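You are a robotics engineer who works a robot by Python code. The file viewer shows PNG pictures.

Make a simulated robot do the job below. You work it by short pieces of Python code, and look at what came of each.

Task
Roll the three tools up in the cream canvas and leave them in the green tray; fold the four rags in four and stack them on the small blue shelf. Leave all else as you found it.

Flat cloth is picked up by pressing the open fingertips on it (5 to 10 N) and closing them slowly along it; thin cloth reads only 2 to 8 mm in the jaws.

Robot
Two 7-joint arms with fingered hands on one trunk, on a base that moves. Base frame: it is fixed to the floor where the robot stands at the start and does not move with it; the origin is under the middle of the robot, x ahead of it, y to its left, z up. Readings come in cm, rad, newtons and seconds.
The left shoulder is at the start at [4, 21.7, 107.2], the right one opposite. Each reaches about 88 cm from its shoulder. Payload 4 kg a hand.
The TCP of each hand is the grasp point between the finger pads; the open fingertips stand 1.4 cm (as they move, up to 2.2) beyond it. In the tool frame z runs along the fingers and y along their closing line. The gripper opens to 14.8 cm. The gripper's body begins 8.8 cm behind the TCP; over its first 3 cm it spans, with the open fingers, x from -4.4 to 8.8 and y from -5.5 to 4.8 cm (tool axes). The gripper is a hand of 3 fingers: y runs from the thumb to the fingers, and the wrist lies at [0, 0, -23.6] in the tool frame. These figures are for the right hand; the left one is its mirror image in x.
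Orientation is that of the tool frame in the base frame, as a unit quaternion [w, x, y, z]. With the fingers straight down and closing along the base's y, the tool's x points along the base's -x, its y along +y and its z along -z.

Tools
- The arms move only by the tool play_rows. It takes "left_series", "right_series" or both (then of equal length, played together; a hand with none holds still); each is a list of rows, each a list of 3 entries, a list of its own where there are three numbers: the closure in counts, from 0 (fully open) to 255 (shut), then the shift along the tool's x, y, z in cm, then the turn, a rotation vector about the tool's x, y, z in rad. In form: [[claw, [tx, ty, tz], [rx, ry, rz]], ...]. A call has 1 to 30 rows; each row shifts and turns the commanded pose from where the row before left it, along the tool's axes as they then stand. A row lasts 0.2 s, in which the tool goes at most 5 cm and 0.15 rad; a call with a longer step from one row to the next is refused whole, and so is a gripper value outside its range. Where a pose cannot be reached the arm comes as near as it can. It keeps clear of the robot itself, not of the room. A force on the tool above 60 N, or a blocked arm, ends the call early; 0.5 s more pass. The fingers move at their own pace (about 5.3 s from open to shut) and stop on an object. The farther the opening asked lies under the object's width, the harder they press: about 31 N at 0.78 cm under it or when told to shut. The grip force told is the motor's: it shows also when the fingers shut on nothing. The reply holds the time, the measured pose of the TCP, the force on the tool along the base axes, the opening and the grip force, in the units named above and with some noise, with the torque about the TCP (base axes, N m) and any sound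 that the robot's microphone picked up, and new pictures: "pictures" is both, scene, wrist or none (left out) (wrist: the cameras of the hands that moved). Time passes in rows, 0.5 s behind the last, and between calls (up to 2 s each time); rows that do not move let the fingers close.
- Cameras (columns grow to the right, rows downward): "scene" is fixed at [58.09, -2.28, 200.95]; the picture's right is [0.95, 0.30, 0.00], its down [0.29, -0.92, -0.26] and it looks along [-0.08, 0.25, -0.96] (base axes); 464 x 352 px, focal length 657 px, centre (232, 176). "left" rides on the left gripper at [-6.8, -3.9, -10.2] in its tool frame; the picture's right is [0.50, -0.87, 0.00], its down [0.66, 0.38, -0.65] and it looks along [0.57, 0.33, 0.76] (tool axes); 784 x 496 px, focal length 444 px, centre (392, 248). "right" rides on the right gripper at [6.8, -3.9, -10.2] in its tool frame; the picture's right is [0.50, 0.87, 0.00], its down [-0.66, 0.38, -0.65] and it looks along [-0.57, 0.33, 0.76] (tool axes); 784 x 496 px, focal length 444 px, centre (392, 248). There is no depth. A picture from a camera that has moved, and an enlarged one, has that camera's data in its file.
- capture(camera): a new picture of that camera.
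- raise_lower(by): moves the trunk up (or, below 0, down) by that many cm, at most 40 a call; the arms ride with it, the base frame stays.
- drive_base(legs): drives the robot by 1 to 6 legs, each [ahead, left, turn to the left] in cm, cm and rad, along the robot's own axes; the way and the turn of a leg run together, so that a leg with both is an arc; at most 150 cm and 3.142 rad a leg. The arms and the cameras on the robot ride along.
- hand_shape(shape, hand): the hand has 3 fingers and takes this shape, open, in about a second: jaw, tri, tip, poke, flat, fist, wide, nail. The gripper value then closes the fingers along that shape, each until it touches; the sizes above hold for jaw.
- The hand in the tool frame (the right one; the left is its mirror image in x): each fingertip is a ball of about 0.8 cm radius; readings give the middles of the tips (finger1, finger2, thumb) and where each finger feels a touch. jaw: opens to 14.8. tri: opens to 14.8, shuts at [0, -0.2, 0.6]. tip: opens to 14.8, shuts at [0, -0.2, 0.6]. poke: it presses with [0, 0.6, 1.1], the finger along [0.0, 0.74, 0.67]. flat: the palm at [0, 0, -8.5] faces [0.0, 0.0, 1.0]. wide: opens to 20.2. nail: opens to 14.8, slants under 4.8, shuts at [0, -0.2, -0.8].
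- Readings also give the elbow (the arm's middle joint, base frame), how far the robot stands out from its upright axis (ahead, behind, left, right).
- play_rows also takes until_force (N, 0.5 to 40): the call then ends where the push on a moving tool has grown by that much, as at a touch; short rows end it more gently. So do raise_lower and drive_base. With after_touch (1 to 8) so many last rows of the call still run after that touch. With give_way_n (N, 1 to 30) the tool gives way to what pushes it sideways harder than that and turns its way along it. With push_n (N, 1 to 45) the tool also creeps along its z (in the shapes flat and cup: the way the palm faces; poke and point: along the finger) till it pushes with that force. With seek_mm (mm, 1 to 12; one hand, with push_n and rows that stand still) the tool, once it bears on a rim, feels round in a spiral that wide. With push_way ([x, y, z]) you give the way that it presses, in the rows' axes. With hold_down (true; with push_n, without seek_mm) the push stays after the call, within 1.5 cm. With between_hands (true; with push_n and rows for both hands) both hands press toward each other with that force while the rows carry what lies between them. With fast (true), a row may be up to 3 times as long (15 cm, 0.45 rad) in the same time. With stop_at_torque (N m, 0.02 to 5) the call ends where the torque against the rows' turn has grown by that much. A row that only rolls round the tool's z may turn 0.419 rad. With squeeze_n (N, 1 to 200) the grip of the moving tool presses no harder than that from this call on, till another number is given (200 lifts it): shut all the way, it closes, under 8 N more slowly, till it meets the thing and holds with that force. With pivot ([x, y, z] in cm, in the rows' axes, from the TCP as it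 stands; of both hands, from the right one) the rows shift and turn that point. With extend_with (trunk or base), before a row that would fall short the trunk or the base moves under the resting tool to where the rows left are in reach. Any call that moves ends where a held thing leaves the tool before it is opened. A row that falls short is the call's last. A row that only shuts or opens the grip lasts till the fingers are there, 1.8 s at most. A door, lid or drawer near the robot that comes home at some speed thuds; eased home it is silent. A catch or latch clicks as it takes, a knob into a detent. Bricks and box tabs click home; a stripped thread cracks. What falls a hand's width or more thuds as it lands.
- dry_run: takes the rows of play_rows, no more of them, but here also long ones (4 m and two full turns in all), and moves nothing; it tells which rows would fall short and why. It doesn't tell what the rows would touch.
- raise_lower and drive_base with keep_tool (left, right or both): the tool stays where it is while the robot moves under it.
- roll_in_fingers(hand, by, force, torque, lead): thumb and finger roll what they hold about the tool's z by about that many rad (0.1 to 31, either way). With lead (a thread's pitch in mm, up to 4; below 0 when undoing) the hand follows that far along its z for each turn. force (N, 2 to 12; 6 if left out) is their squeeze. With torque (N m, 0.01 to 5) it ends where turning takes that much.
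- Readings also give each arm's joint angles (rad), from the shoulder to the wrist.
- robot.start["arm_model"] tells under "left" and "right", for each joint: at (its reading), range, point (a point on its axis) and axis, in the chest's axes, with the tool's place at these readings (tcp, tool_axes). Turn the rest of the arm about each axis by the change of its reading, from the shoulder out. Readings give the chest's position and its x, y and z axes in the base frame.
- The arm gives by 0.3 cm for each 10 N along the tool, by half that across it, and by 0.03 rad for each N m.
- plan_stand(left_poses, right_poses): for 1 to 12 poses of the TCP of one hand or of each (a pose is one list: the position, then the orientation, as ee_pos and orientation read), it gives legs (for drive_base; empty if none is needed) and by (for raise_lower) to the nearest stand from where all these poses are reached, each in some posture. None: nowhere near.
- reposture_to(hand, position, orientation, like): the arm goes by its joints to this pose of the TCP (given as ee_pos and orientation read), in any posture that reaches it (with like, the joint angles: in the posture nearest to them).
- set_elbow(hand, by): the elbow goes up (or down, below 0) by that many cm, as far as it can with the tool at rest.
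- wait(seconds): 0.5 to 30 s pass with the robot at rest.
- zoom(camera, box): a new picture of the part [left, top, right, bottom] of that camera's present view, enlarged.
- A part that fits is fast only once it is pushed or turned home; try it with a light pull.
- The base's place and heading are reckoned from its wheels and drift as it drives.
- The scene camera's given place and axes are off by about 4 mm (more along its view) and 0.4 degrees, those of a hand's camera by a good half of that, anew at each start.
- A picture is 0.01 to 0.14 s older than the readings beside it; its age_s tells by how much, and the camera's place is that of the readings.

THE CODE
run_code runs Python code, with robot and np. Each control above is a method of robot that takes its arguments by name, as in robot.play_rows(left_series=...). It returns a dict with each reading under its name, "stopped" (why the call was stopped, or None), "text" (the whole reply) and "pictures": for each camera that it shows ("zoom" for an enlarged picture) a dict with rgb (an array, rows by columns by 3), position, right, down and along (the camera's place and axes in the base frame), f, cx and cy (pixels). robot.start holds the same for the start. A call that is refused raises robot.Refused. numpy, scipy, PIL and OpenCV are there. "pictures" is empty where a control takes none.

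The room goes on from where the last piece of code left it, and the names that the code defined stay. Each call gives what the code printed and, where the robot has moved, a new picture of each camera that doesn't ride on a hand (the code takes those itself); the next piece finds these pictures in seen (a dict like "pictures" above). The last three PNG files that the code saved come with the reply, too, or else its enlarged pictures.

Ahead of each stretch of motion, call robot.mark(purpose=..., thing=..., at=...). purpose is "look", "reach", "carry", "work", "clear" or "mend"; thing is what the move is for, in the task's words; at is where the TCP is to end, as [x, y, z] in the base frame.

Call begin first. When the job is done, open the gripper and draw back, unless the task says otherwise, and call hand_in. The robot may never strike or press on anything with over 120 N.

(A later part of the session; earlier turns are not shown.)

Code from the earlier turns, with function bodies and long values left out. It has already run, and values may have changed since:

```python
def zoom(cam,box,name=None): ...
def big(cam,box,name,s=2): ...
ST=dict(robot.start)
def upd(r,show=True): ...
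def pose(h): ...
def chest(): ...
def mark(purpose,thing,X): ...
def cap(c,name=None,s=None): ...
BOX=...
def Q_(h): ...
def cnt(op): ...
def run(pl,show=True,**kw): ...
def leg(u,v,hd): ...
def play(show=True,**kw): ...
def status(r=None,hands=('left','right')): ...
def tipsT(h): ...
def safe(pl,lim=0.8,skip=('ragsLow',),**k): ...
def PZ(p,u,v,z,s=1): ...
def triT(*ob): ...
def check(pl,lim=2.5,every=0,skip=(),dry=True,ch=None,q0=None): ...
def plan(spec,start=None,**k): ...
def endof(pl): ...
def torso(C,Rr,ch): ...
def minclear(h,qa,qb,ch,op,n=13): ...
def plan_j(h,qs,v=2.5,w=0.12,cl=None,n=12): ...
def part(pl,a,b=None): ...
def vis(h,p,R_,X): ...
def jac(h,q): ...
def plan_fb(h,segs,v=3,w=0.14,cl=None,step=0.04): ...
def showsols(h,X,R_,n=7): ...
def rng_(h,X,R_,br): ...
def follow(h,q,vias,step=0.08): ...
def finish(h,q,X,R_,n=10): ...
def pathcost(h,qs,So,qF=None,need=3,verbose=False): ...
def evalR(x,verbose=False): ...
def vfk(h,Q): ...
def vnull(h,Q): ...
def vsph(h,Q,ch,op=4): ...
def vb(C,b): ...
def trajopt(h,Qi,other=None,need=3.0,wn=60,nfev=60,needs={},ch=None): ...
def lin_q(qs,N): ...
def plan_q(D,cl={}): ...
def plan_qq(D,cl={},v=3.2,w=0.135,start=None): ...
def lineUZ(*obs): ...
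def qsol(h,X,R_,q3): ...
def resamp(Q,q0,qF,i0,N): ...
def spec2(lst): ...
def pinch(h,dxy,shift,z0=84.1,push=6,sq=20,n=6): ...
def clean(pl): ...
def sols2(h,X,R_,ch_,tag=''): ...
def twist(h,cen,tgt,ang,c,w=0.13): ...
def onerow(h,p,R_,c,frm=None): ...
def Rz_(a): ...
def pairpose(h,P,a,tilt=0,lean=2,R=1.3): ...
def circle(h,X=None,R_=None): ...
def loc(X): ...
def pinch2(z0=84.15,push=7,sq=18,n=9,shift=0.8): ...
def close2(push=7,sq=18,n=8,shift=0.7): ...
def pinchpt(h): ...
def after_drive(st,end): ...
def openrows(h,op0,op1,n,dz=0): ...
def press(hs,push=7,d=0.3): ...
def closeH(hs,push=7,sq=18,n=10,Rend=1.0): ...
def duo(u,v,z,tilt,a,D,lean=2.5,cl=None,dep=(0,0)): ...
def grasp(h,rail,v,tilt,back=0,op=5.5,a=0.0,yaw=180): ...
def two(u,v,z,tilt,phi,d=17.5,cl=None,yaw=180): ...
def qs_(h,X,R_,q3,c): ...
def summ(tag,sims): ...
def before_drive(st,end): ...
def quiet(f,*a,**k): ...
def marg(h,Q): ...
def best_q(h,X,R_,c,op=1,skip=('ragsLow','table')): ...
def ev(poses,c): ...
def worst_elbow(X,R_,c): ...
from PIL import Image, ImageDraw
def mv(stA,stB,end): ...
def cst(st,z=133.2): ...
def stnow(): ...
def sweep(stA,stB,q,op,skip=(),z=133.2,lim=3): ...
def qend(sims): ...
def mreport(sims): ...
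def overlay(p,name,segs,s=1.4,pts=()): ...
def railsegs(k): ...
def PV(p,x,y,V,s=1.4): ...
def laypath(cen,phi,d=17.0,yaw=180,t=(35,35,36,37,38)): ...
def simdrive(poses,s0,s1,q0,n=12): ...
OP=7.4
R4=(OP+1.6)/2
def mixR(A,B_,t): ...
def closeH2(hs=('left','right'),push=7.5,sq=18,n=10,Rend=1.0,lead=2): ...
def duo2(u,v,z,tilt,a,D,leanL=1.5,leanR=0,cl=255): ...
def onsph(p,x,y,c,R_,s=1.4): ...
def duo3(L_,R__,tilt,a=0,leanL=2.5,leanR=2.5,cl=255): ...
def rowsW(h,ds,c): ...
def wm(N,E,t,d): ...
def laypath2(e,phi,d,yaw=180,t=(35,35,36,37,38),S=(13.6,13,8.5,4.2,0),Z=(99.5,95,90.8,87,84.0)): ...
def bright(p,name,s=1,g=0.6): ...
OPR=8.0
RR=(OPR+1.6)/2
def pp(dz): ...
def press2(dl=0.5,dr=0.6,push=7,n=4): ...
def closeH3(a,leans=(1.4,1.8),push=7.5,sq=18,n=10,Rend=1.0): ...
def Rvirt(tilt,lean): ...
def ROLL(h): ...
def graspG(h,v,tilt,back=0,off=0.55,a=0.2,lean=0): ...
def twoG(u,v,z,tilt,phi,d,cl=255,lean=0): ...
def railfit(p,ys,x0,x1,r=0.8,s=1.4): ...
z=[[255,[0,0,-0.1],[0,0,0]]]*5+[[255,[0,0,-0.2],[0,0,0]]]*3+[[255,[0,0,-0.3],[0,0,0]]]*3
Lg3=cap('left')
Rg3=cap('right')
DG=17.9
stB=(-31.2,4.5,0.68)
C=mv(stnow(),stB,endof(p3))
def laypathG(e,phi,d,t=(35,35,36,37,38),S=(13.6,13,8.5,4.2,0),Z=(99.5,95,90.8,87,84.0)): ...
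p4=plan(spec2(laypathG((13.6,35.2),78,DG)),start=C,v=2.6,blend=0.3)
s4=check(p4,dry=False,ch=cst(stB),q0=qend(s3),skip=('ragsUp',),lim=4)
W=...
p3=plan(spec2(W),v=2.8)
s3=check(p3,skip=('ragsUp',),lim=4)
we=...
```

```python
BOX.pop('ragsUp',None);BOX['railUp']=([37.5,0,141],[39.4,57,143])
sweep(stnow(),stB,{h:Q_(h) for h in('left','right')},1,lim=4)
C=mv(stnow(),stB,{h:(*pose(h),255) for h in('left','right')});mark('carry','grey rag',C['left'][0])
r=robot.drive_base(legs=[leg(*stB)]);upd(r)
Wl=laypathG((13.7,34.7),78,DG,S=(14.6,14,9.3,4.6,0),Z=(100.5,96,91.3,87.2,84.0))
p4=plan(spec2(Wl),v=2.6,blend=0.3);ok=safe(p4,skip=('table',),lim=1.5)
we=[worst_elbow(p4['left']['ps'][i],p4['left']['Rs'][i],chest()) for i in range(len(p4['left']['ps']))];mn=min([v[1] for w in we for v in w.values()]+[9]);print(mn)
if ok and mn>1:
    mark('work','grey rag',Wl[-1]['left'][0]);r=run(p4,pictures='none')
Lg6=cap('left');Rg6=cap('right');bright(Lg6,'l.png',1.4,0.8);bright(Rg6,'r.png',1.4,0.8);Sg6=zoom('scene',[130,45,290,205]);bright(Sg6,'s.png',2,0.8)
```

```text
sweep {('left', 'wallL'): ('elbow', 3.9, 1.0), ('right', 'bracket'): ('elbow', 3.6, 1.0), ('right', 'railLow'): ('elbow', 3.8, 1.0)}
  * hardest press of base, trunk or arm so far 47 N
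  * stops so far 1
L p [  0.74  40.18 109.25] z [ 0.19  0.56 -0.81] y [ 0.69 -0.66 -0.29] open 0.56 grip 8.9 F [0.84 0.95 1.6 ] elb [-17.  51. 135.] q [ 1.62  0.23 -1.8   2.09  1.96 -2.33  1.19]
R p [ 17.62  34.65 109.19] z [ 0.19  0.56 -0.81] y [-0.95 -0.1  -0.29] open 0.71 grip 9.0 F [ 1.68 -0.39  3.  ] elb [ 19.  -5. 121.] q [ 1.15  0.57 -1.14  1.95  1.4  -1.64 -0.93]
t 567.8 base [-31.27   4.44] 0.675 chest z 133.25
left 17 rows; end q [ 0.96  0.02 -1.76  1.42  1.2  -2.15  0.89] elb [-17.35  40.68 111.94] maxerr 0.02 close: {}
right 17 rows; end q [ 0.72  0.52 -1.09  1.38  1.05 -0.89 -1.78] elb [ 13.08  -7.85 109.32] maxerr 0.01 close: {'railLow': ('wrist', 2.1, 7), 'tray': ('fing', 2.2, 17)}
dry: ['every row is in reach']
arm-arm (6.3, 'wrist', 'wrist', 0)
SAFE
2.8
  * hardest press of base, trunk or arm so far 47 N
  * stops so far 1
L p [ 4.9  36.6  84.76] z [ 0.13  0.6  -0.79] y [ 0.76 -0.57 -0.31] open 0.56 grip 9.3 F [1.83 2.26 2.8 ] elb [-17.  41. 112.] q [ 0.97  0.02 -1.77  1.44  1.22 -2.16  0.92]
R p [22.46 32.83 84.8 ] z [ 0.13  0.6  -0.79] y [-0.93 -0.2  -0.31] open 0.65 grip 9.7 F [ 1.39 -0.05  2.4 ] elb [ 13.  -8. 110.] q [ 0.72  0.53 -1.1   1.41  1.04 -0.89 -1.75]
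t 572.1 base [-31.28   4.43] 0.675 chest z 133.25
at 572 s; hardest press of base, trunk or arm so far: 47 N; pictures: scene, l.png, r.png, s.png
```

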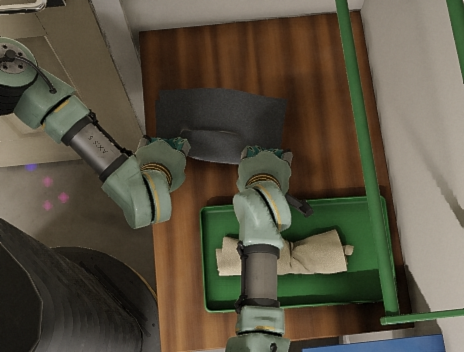

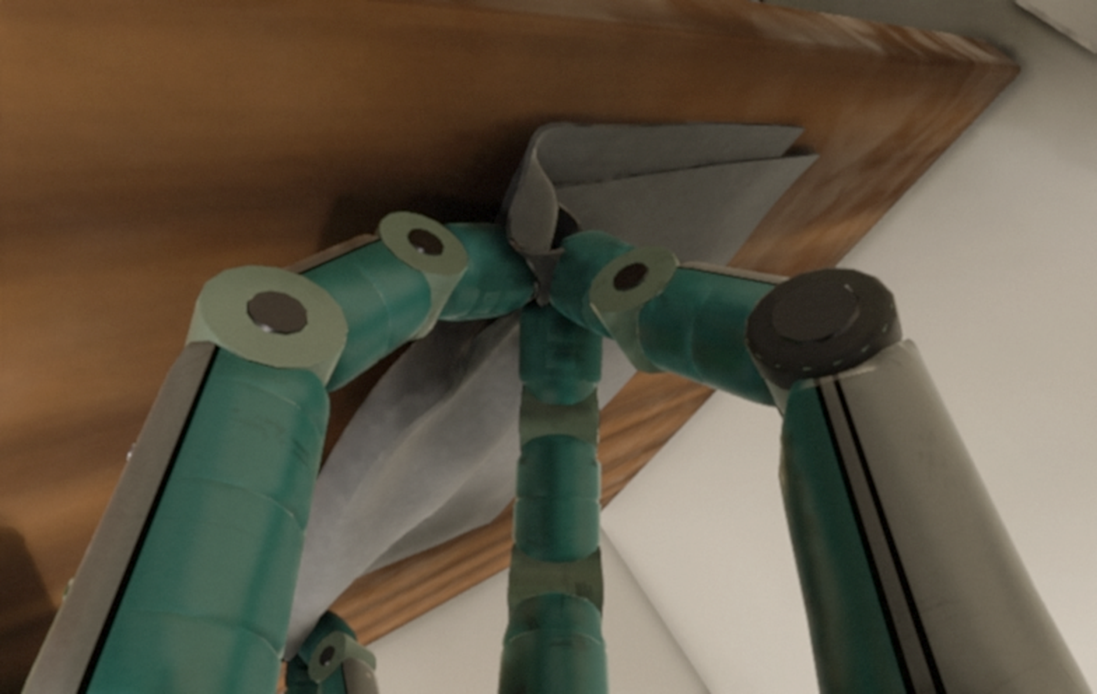

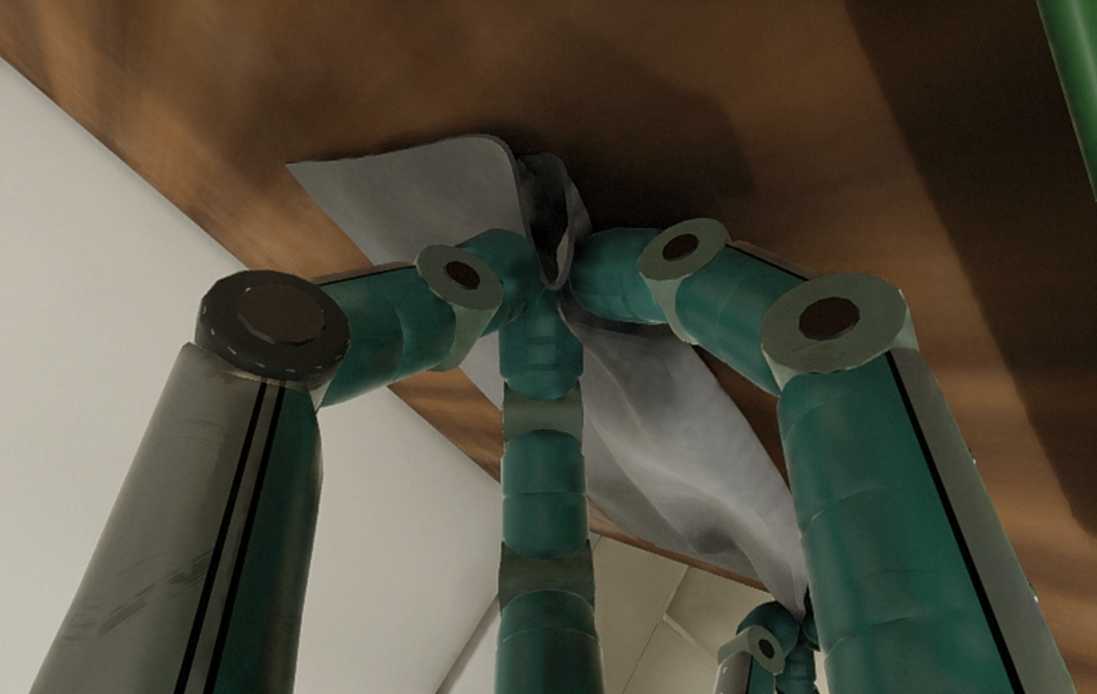

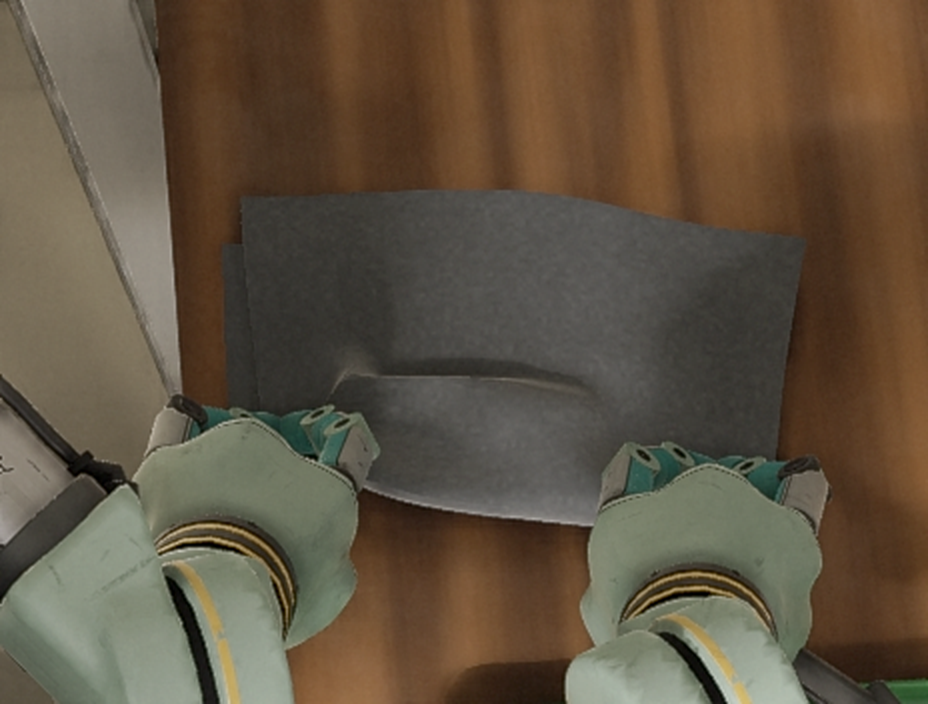

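```python
c=int(cnt(2.8))
rows=[[c,[0,0,0],[0,0,0]]]+[[c,[0,0,-0.5],[0,0,0]],[c,[0,0,-1.0],[0,0,0]],[c,[0,0,-1.5],[0,0,0]],[c,[0,0,-1.5],[0,0,0]]]
mark('clear','grey rag',pose('left')[0]-4.5*pose('left')[1][:,2])
r=play(left_series=rows,right_series=rows,pictures='none')
Sg8=zoom('scene',[130,45,290,205]);bright(Sg8,'s.png',2,0.75);Lg8=cap('left');Rg8=cap('right');bright(Lg8,'l.png',1.4,0.8);bright(Rg8,'r.png',1.4,0.8)
```

```text
* hardest press of base, trunk or arm so far 47 N
  * stops so far 1
L p [ 4.37 33.88 88.28] z [ 0.13  0.6  -0.79] y [ 0.76 -0.57 -0.31] open 3.01 grip 0.0 F [2.11 1.39 1.8 ] elb [-17.  40. 113.] q [ 0.99  0.   -1.74  1.55  1.4  -2.39  1.1 ]
R p [21.87 30.04 88.3 ] z [ 0.13  0.6  -0.79] y [-0.93 -0.2  -0.31] open 2.79 grip 0.1 F [ 1.75 -0.74  2.2 ] elb [ 14. -12. 111.] q [ 0.72  0.63 -1.09  1.6   1.06 -0.99 -1.64]
t 574.3 base [-31.28   4.43] 0.675 chest z 133.25
at 574 s; hardest press of base, trunk or arm so far: 47 N; pictures: scene, s.png, l.png, r.png
```

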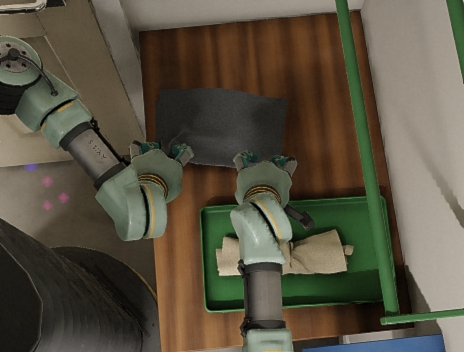

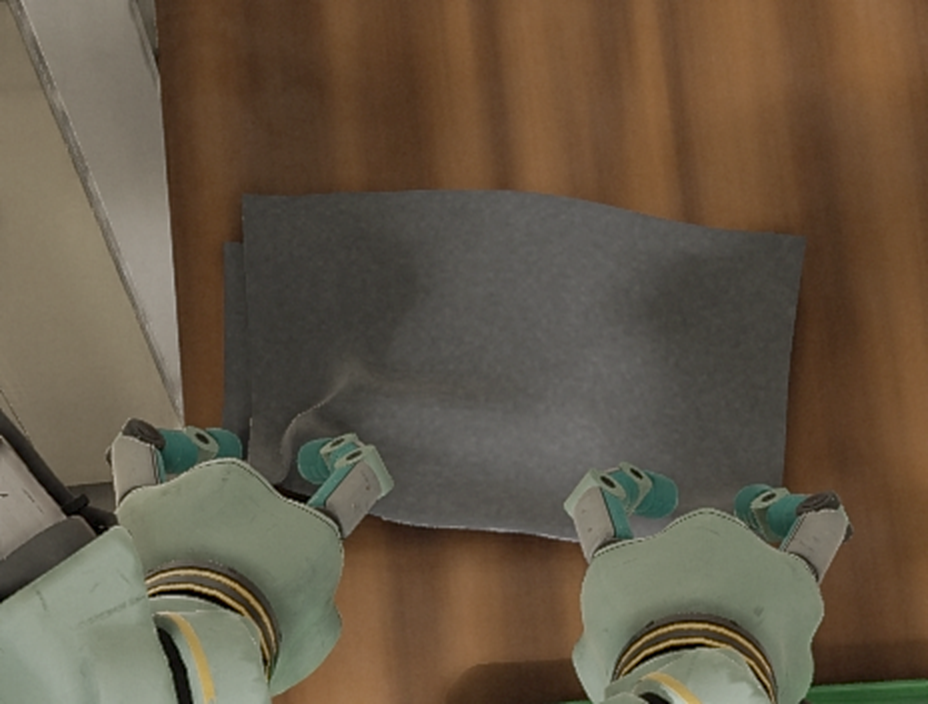

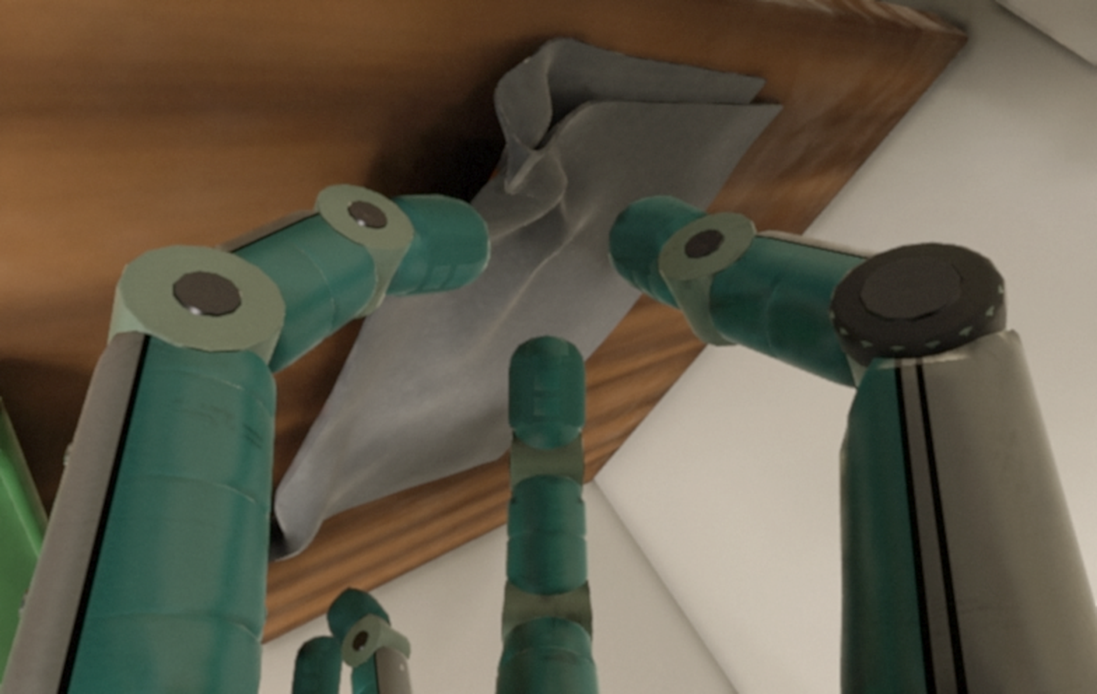

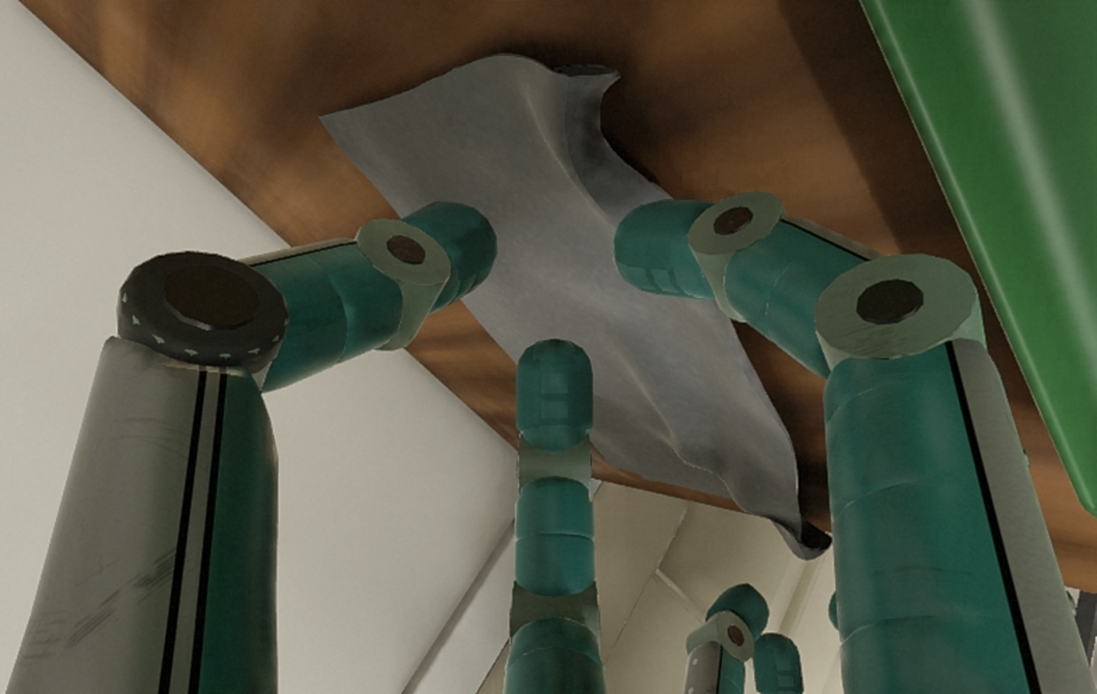

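```python
cs={n:PZ(Sg8,x,y,z,2) for n,(x,y,z) in dict(topL=(244,196,82.3),botL=(224,241,82.2),botL2=(243,243,82.2),topR=(806,238,82.4),edgeR=(783,480,82.8),edgeL=(226,420,82.3),foldM=(500,531,83),hemM=(540,192,82.4)).items()};print({n:v.round(1) for n,v in cs.items()})
print('foldL',triT((Lg8,510,190,1.4),(Rg8,812,556,1.4)),'foldR',triT((Lg8,285,558,1.4),(Rg8,618,76,1.4)),'bot corner',PZ(Lg8,766,79,82.15,1.4).round(1),PZ(Lg8,750,103,82.15,1.4).round(1),'top corner',PZ(Lg8,783,104,82.3,1.4).round(1),PZ(Rg8,320,117,82.3,1.4).round(1))
import cv2
acc=np.mean([zoom('scene',[150,80,295,135])['rgb'].astype(float) for i in range(4)],0).mean(2);g=cv2.GaussianBlur(acc,(0,0),2);lo,hi=np.percentile(g[g.shape[0]//2:,60:-60],[2,98])
Image.fromarray(np.clip((g-lo)/(hi-lo)*255,0,255).astype('uint8')).resize((g.shape[1]*2,g.shape[0]*2)).save('z.png')
Z2=zoom('left',[330,20,600,260]);bright(Z2,'z2.png',1.2,0.7)
```

```text
{'topL': array([ 3.6, 49.6, 82.3]), 'botL': array([ 2.5, 47.6, 82.2]), 'botL2': array([ 3.4, 47.4, 82.2]), 'topR': array([28. , 45.1, 82.4]), 'edgeR': array([25.6, 34. , 82.8]), 'edgeL': array([ 2.1, 39.3, 82.3]), 'foldM': array([13.3, 32.9, 83. ]), 'hemM': array([16.6, 48.4, 82.4])}
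foldL (array([ 3.94, 34.79, 84.77]), [0.2, 0.2]) foldR (array([24.04, 30.5 , 83.46]), [0.76, 0.76]) bot corner [ 2.7 47.4 82.2] [ 3.6 47.3 82.2] top corner [ 3.6 49.3 82.3] [28.4 44.3 82.3]
at 574 s; hardest press of base, trunk or arm so far: 47 N; pictures: z.png, z2.png
```

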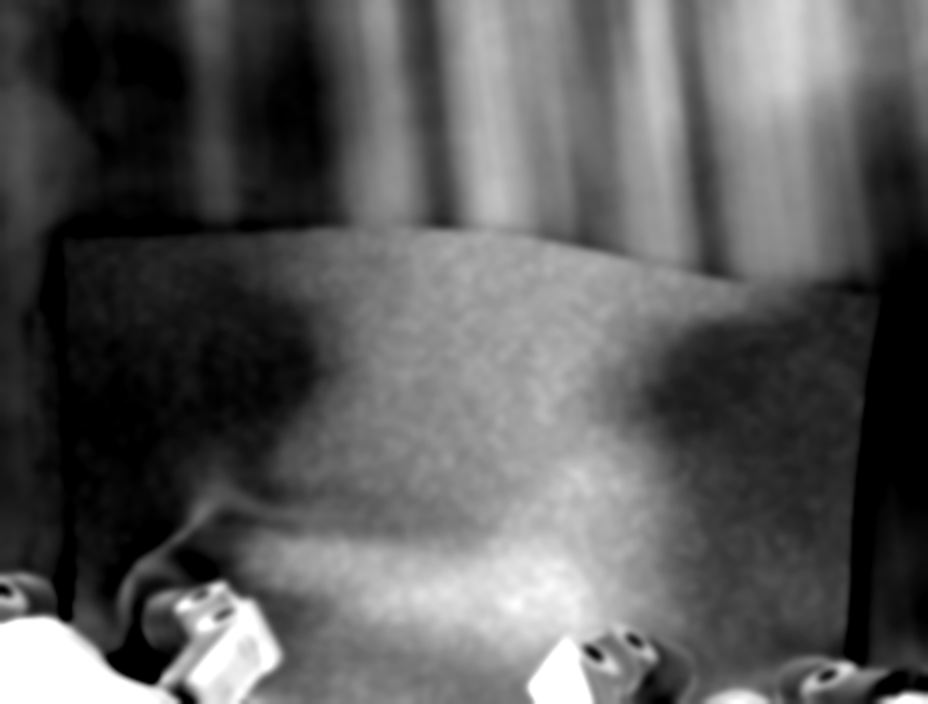

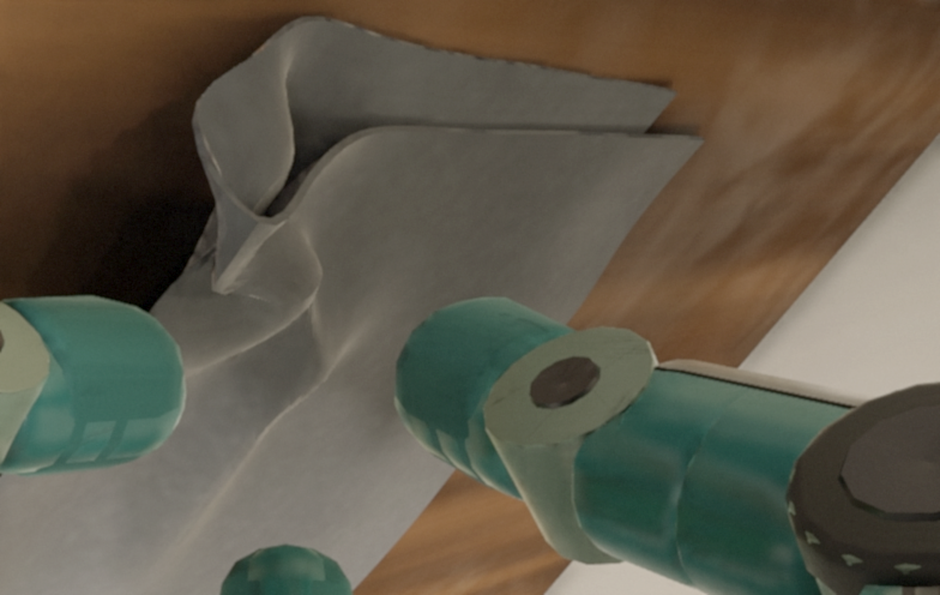

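```python
aG=-9.0;stC=(-31.0,6.3,0.46)
H={'left':(*pairpose('left',[14.2,43,89.3],aG,6,1.5,R4),cnt(OP)),'right':(*pairpose('right',[13.6,33.3,89.3],aG,2,0,RR),cnt(OPR))}
Wm={'left':(np.array([8.0,40.3,91.3]),mixR(pose('left')[1],H['left'][1],.5),cnt(OP)),'right':(np.array([19.6,29.6,91]),mixR(pose('right')[1],H['right'][1],.45),cnt(OPR))}
p6=plan(spec2([Wm,H]));ok=safe(p6,skip=('table',));s6=quiet(check,p6,dry=False);o=simdrive(H,stnow(),stC,qend(s6));print(worst_elbow(*H['left'][:2],cst(stC)))
print([min([v[1] for v in worst_elbow(p6['left']['ps'][i],p6['left']['Rs'][i],chest()).values()]+[9]) for i in range(len(p6['left']['ps']))])
if ok:
    mark('reach','grey rag',H['left'][0])
    r=run(p6,pictures='none')
    if not r['stopped']:
        r=robot.drive_base(legs=[leg(*stC)],keep_tool='both');upd(r)
Lg9=cap('left');Rg9=cap('right');bright(Lg9,'l.png',1.4,0.8);bright(Rg9,'r.png',1.4,0.8);Sg9=zoom('scene',[130,45,290,205]);bright(Sg9,'s.png',2,0.75)
```

```text
left 10 rows; end q [ 1.16  0.06 -1.38  0.77  1.66 -1.54 -1.26] elb [-15.04  44.27 119.37] maxerr 0.02 close: {}
right 10 rows; end q [ 1.06  0.3  -1.38  1.41  1.64 -1.86 -1.16] elb [ 14.88   3.37 116.23] maxerr 0.01 close: {'tray': ('tip', 0.9, 1)}
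dry: ['every row is in reach']
arm-arm (3.7, 'wrist', 'wrist', 9)
SAFE
left drive end q [ 1.11  0.43 -1.4   1.23  1.66 -1.55 -0.94] elb [-15.  53. 119.] err 0.02 [{}, {}, {}]
right drive end q [ 1.06  0.07 -1.41  1.26  1.61 -1.86 -1.29] elb [ 11.   3. 116.] err 0.01 [{}, {}, {}]
    left min margin 0.48 joint 2 row 0
    right min margin 0.47 joint 2 row 11
{'wallL': ('elbow', 1.3, -1.8), 'handle': ('elbow', 1.0, -0.9)}
[8.4, 7.5, 5.9, 4.6, 3.8, 3.4, 3.5, 4.0, 5.1, 6.9, 8.5]
  * hardest press of base, trunk or arm so far 47 N
  * stops so far 1
L p [14.51 45.27 89.88] z [ 0.1  -0.04 -0.99] y [-0.15 -0.99  0.02] open 7.22 grip 0.0 F [ 0.79 -0.44  1.1 ] elb [-16.  45. 119.] q [ 1.16  0.08 -1.36  0.84  1.64 -1.56 -1.2 ]
R p [13.18 31.   89.96] z [ 0.04 -0.01 -1.  ] y [-0.93 -0.36 -0.03] open 7.97 grip 0.1 F [ 0.4 -0.6  0.7] elb [ 15.   3. 116.] q [ 1.06  0.31 -1.38  1.45  1.64 -1.87 -1.13]
t 576.9 base [-31.28   4.43] 0.675 chest z 133.22
  * hardest press of base, trunk or arm so far 47 N
  * stops so far 1
L p [14.48 45.29 89.87] z [ 0.1  -0.04 -0.99] y [-0.16 -0.99  0.02] open 7.22 grip 0.0 F [ 0.48 -1.18  0.7 ] elb [-15.  52. 118.] q [ 1.1   0.43 -1.36  1.25  1.64 -1.59 -0.92]
R p [13.19 31.02 89.93] z [ 0.04 -0.01 -1.  ] y [-0.93 -0.36 -0.03] open 7.97 grip 0.1 F [ 0.28 -0.12  1.2 ] elb [ 11.   3. 116.] q [ 1.07  0.08 -1.41  1.29  1.62 -1.87 -1.28]
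t 579.5 base [-31.79   6.01] 0.462 chest z 133.22
at 579 s; hardest press of base, trunk or arm so far: 47 N; pictures: scene, l.png, r.png, s.png
```

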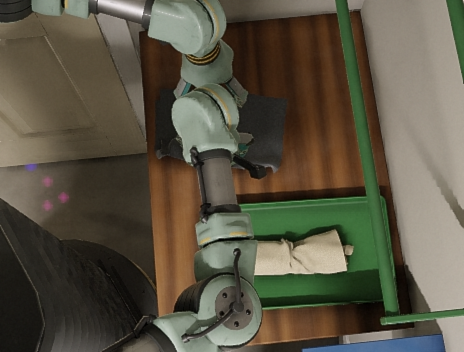

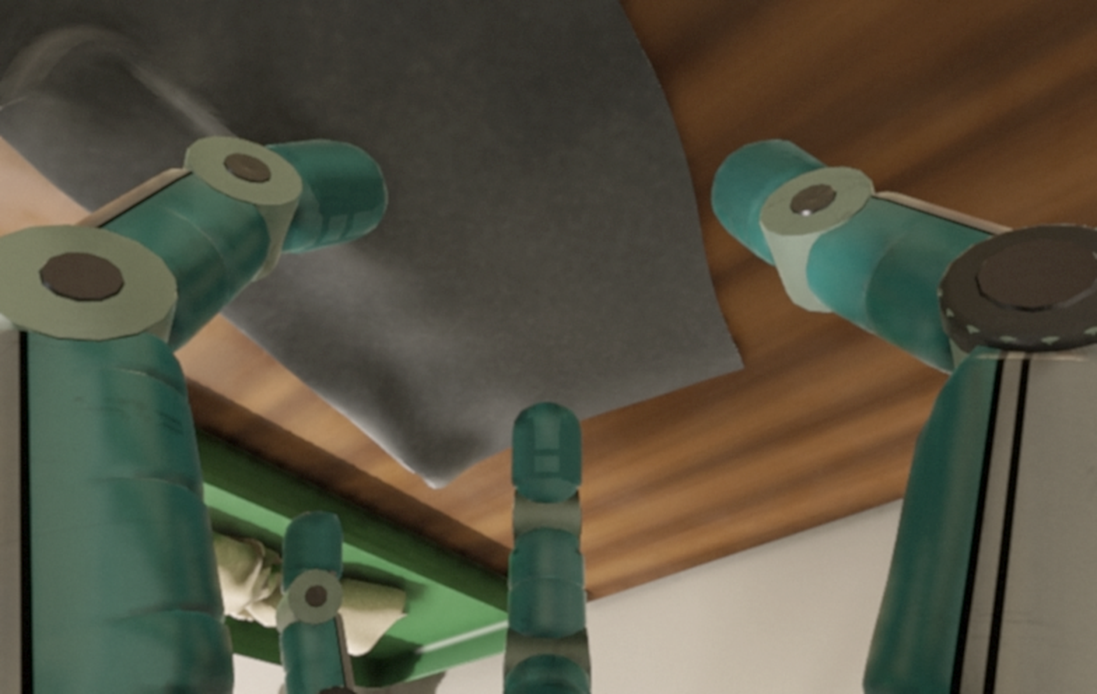

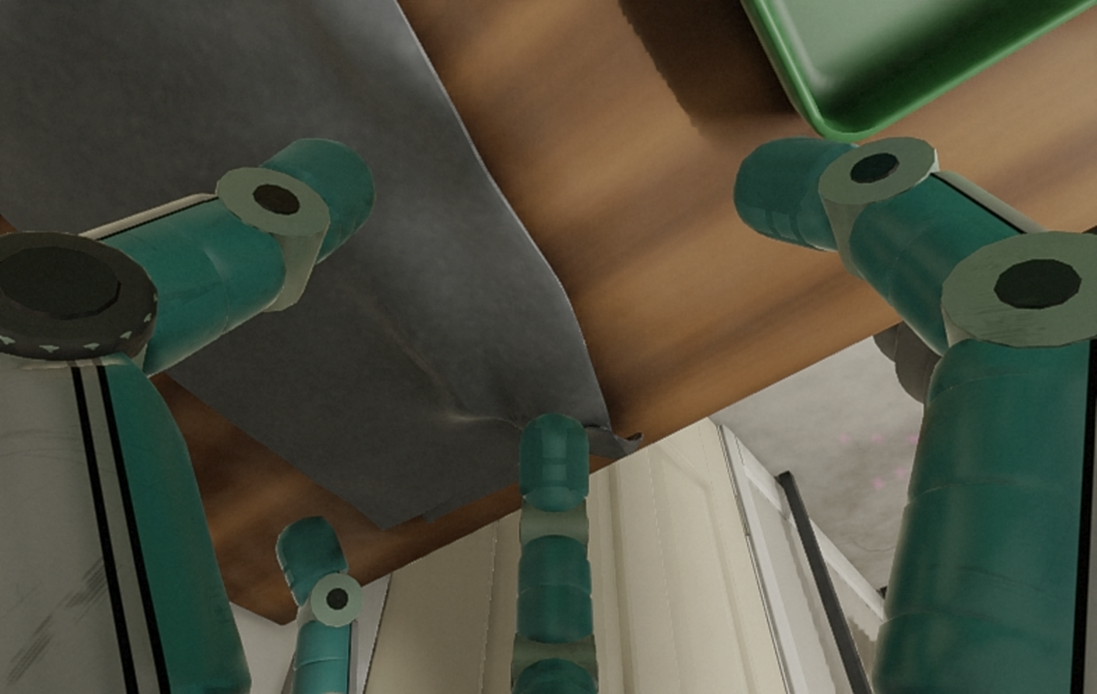

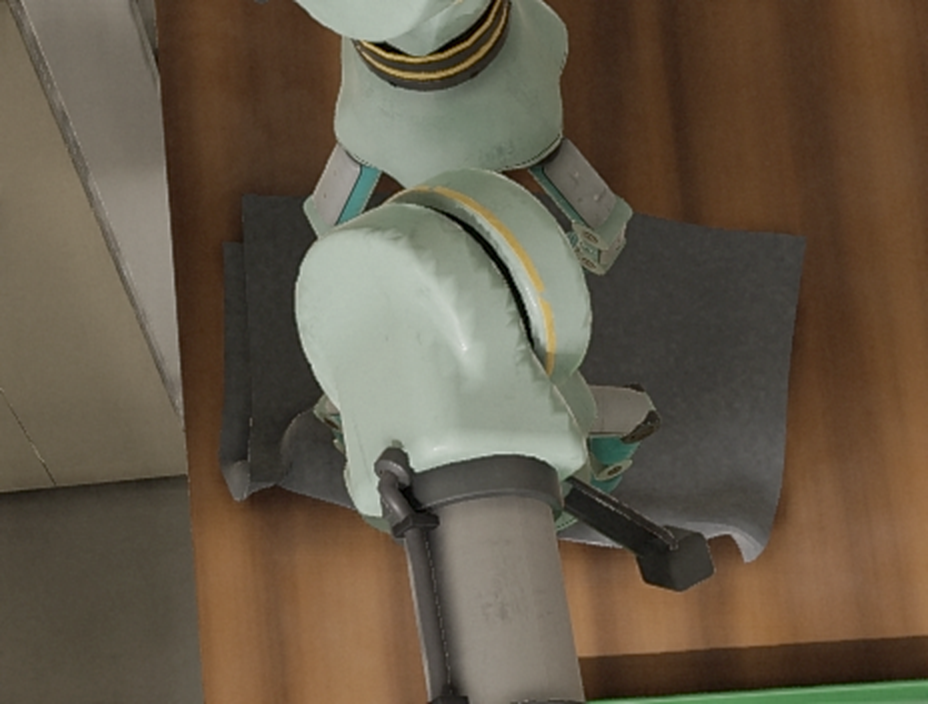

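```python
tR=PZ(Lg9,744,368,82.35,1.4);tL=PZ(Rg9,388,530,82.3,1.4);print('topR',tR.round(2),'topL',tL.round(2),'botL',PZ(Rg9,428,520,82.2,1.4).round(2),'fold',[PZ(Rg9,x,y,83,1.4).round(1) for x,y in((395,0),(475,150),(555,280))])
off=(tR+tL)/2-np.array([15.8,47.35,82.33]);off[2]=0;print('frame offset',off.round(2))
off*=0.6
PL0=np.array([15.05,44.2,83.55])+off;PR0=np.array([13.75,35.85,83.65])+off
def pp(dz): return {'left':(*pairpose('left',PL0+[0,0,dz],aG,0,1.2,R4),cnt(OP)),'right':(*pairpose('right',PR0+[0,0,dz],aG,0,-0.8,RR),cnt(OPR))}
p7=plan(spec2([pp(2.0),pp(0)]),v=1.6);s7=check(p7,dry=True,skip=('table',));mreport(s7)
```

```text
topR [27.93 45.25 82.35] topL [ 3.62 49.21 82.3 ] botL [ 2.89 47.15 82.2 ] fold [array([19.2, 31.2, 83. ]), array([15.1, 32.3, 83. ]), array([10.3, 33.3, 83. ])]
frame offset [-0.03 -0.12  0.  ]
left 5 rows; end q [ 1.07  0.23 -1.36  0.8   1.63 -1.54 -1.18] elb [-11.05  46.86 116.43] maxerr 0.01 close: {'wallL': ('elbow', 2.5, 0)}
right 5 rows; end q [ 1.   -0.06 -1.38  0.92  1.5  -1.69 -1.56] elb [  7.35   7.22 114.24] maxerr 0.02 close: {}
dry: ['every row is in reach']
arm-arm (1.9, 'wrist', 'wrist', 5)
    left min margin 0.64 joint 2 row 5
    right min margin 0.34 joint 2 row 5
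at 579 s; hardest press of base, trunk or arm so far: 47 N; pictures: scene
```

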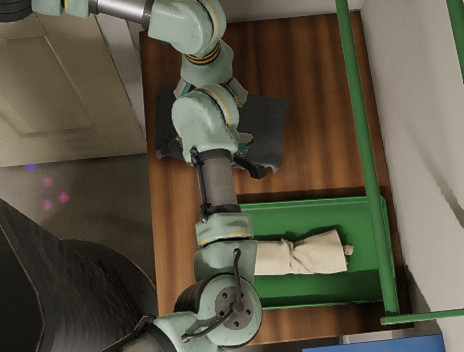

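```python
pl_=cap('left');pr_=cap('right');bright(pl_,'l.png',1.4,0.7);bright(pr_,'r.png',1.4,0.7);ps=big('scene',[130,45,290,205],'s.png',2)
status();print(PL0,PR0,aG,OP,OPR,R4,RR)
print({h:len(d['rows']) for h,d in p7.items()})
```

```text
L p [14.48 45.29 89.87] z [ 0.1  -0.04 -0.99] y [-0.16 -0.99  0.02] open 7.22 grip 0.0 F [ 0.48 -1.18  0.7 ] elb [-15.  52. 118.] q [ 1.1   0.43 -1.36  1.25  1.64 -1.59 -0.92]
R p [13.19 31.02 89.93] z [ 0.04 -0.01 -1.  ] y [-0.93 -0.36 -0.03] open 7.97 grip 0.1 F [ 0.28 -0.12  1.2 ] elb [ 11.   3. 116.] q [ 1.07  0.08 -1.41  1.29  1.62 -1.87 -1.28]
t 579.5 base [-31.79   6.01] 0.462 chest z 133.22
[15.03 44.13 83.55] [13.73 35.78 83.65] -9.0 7.4 8.0 4.5 4.8
{'left': 5, 'right': 5}
at 579 s; hardest press of base, trunk or arm so far: 47 N; pictures: l.png, r.png, s.png
```

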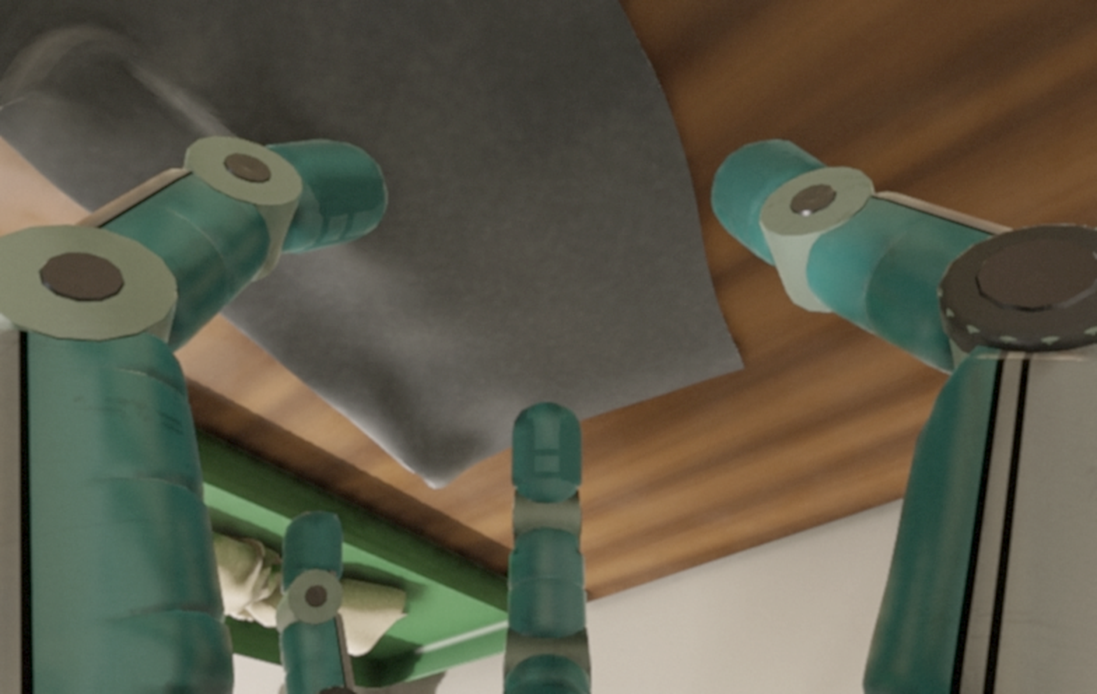

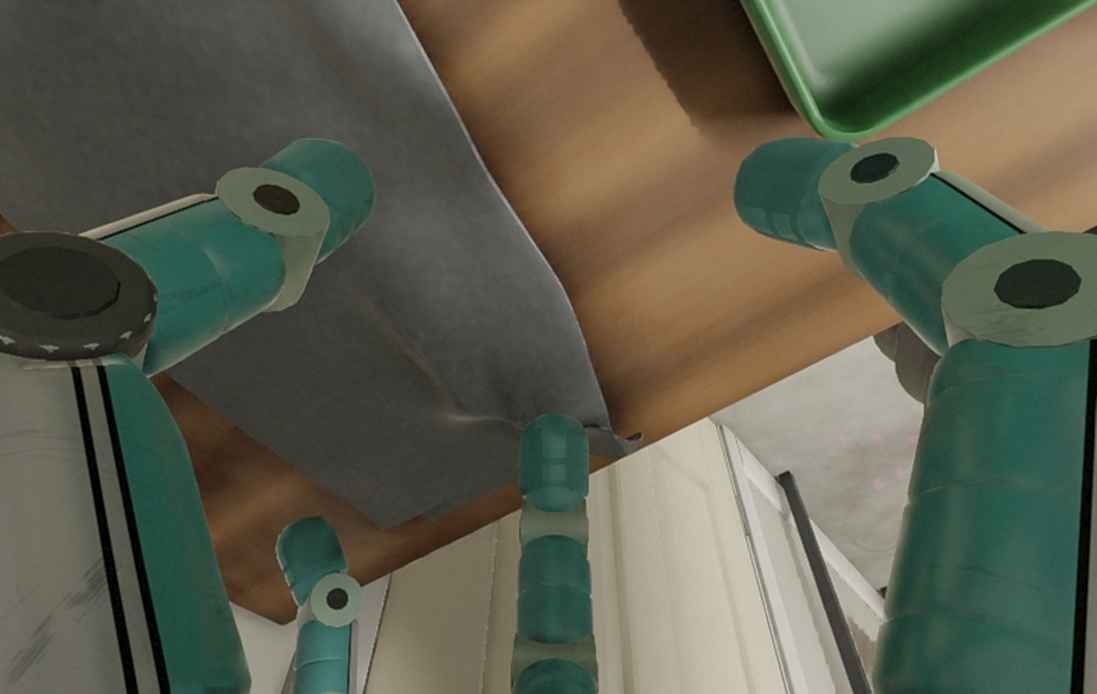

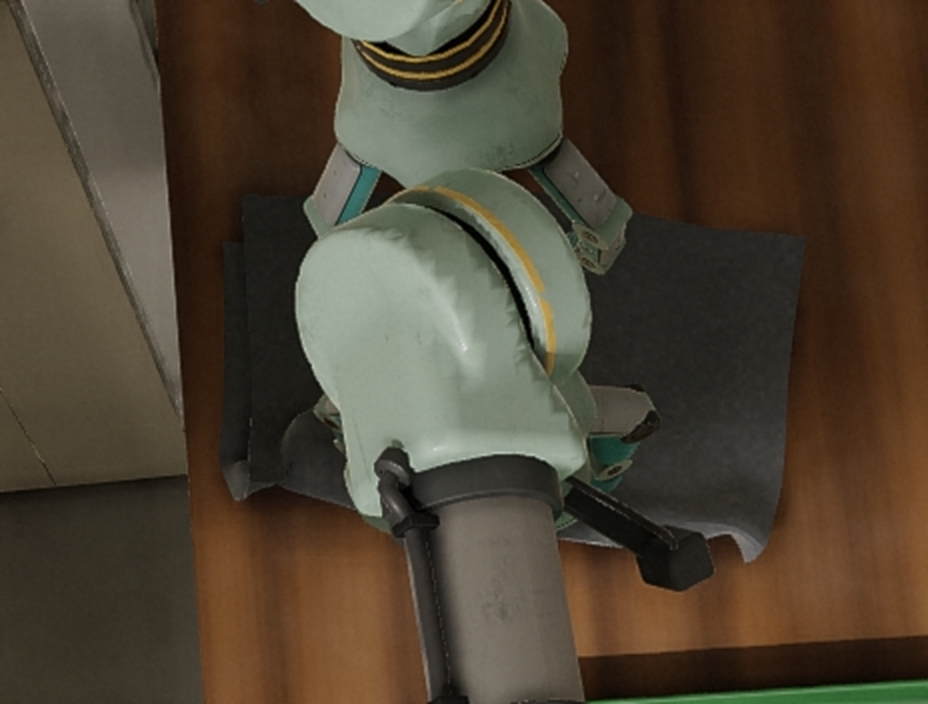

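```python
mark('reach','grey rag',pp(0)['left'][0])
r=run(p7,pictures='none')
r=press2(push=8)
for h in('left','right'): print(h,tipsT(h).round(1), ST.get(h+'_touch'))
print([k for k in ST if 'touch' in k])
pl_=cap('left');pr_=cap('right');bright(pl_,'l.png',1.4,0.7);bright(pr_,'r.png',1.4,0.7)
```

```text
* hardest press of base, trunk or arm so far 47 N
  * stops so far 1
L p [15.44 46.2  84.11] z [ 0.   -0.02 -1.  ] y [-0.16 -0.99  0.02] open 7.22 grip 0.2 F [ 0.92 -0.39  1.  ] elb [-12.  47. 116.] q [ 1.07  0.26 -1.36  0.86  1.62 -1.55 -1.13]
R p [13.44 33.23 84.21] z [-0.   -0.01 -1.  ] y [-0.93 -0.36  0.  ] open 7.97 grip 0.0 F [-0.52 -0.21  1.  ] elb [  8.   6. 114.] q [ 1.   -0.04 -1.38  0.97  1.5  -1.71 -1.52]
t 581.8 base [-31.78   6.02] 0.462 chest z 133.22
  * left_mean force [0.56, 0.51, 7.07]
  * right_mean force [-0.43, -0.09, 6.5]
  * hardest press of base, trunk or arm so far 47 N
  * stops so far 1
L p [15.51 46.19 83.56] z [-0.   -0.02 -1.  ] y [-0.16 -0.99  0.02] open 7.38 grip 0.1 F [0.45 0.03 8.2 ] elb [-11.  47. 116.] q [ 1.06  0.23 -1.35  0.8   1.62 -1.54 -1.18]
R p [13.39 33.31 83.57] z [-0.   -0.01 -1.  ] y [-0.93 -0.36  0.  ] open 7.97 grip 0.0 F [-0.12 -0.28  7.7 ] elb [  7.   7. 114.] q [ 0.99 -0.05 -1.38  0.94  1.48 -1.68 -1.56]
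t 583.7 base [-31.79   6.01] 0.462 chest z 133.22
left [[11.3 44.6 83.1]
 [18.8 43.3 83. ]
 [16.2 50.6 83. ]] [None, [0.43, 0.14, 1.25], [-0.3, -0.84, 1.16]]
right [[12.7 28.6 83. ]
 [ 9.6 36.3 83. ]
 [17.9 35.  83. ]] [None, [-0.19, 0.14, 1.13], [0.39, -1.06, 1.15]]
['right_touch', 'left_touch']
at 584 s; hardest press of base, trunk or arm so far: 47 N; pictures: scene, l.png, r.png
```

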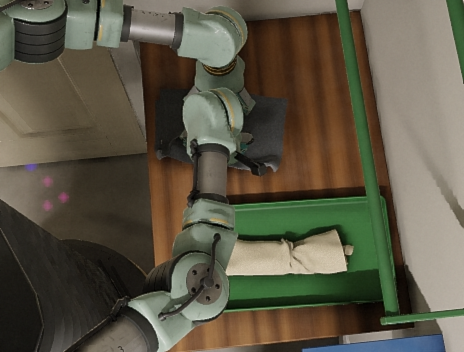

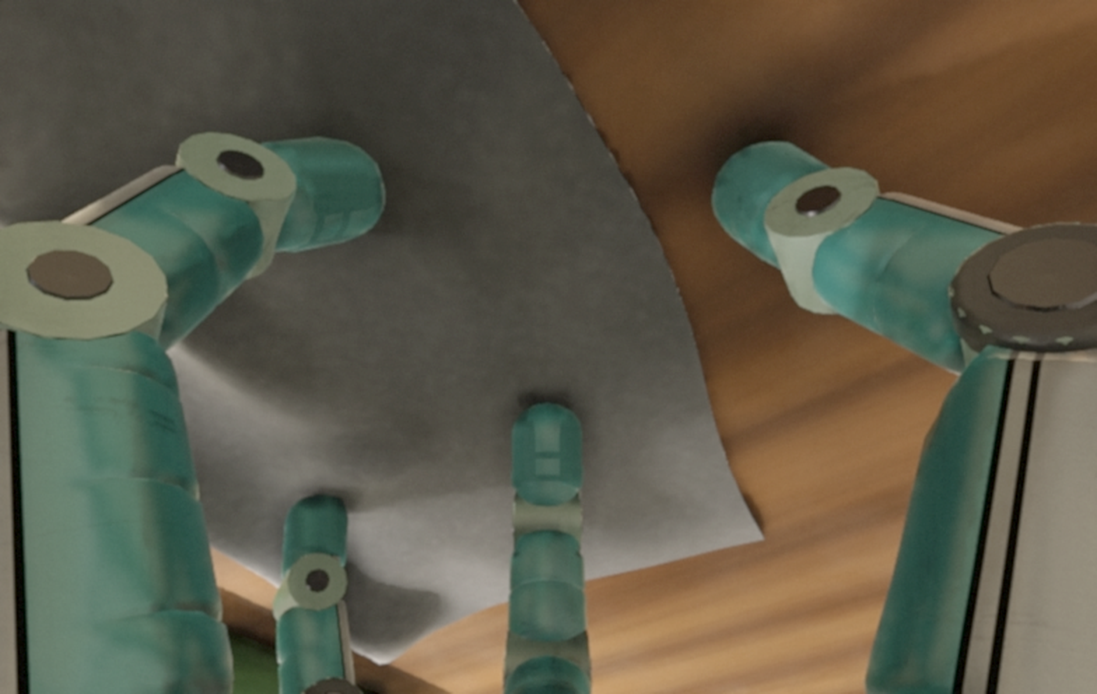

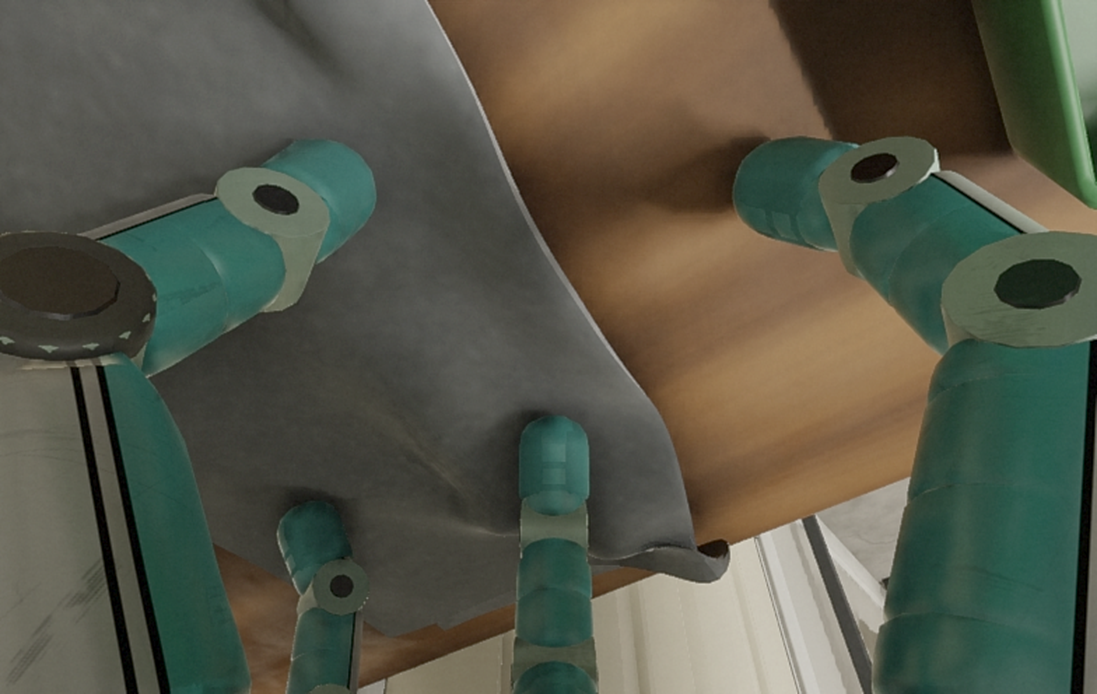

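```python
mark('work','grey rag',pose('left')[0])
r=closeH3(aG,leans=(2.6,4.2),push=8.5)
print(pinchpt('left'),pinchpt('right'),np.linalg.norm(pinchpt('left')-pinchpt('right')))
pl_=cap('left');pr_=cap('right');bright(pl_,'l.png',1.4,0.7);bright(pr_,'r.png',1.4,0.7);ps=big('scene',[130,45,290,205],'s.png',2)
```

```text
* left_mean force [0.55, 1.48, 6.28]
  * left_touch [None, None, [-0.24, -1.25, 1.35]]
  * right_mean force [0.73, -2.34, 8.38]
  * hardest press of base, trunk or arm so far 47 N
  * stops so far 1
L p [15.22 44.54 83.33] z [-0.01 -0.06 -1.  ] y [-0.15 -0.99  0.06] open 1.77 grip 17.8 F [0.78 1.08 8.1 ] elb [-11.  47. 116.] q [ 1.05  0.23 -1.34  0.83  1.64 -1.54 -1.16]
R p [13.72 35.07 83.22] z [ 0.01  0.06 -1.  ] y [-0.93 -0.36 -0.03] open 1.92 grip 18.1 F [-0.19 -2.74  8.1 ] elb [  7.   7. 114.] q [ 0.98 -0.07 -1.37  0.9   1.42 -1.58 -1.61]
t 586.8 base [-31.79   6.01] 0.462 chest z 133.22
[[[-0.91, 0.55, 0.34], [0.94, 0.41, 0.29], [0.01, -1.19, 0.35]], [[0.85, 0.32, 0.19], [-0.78, 0.57, 0.2], [0.05, -1.01, 0.08]]]
[15.16 44.04 83.05] [13.8  35.5  83.11] 8.652163488046282
at 587 s; hardest press of base, trunk or arm so far: 47 N; pictures: scene, l.png, r.png, s.png
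```

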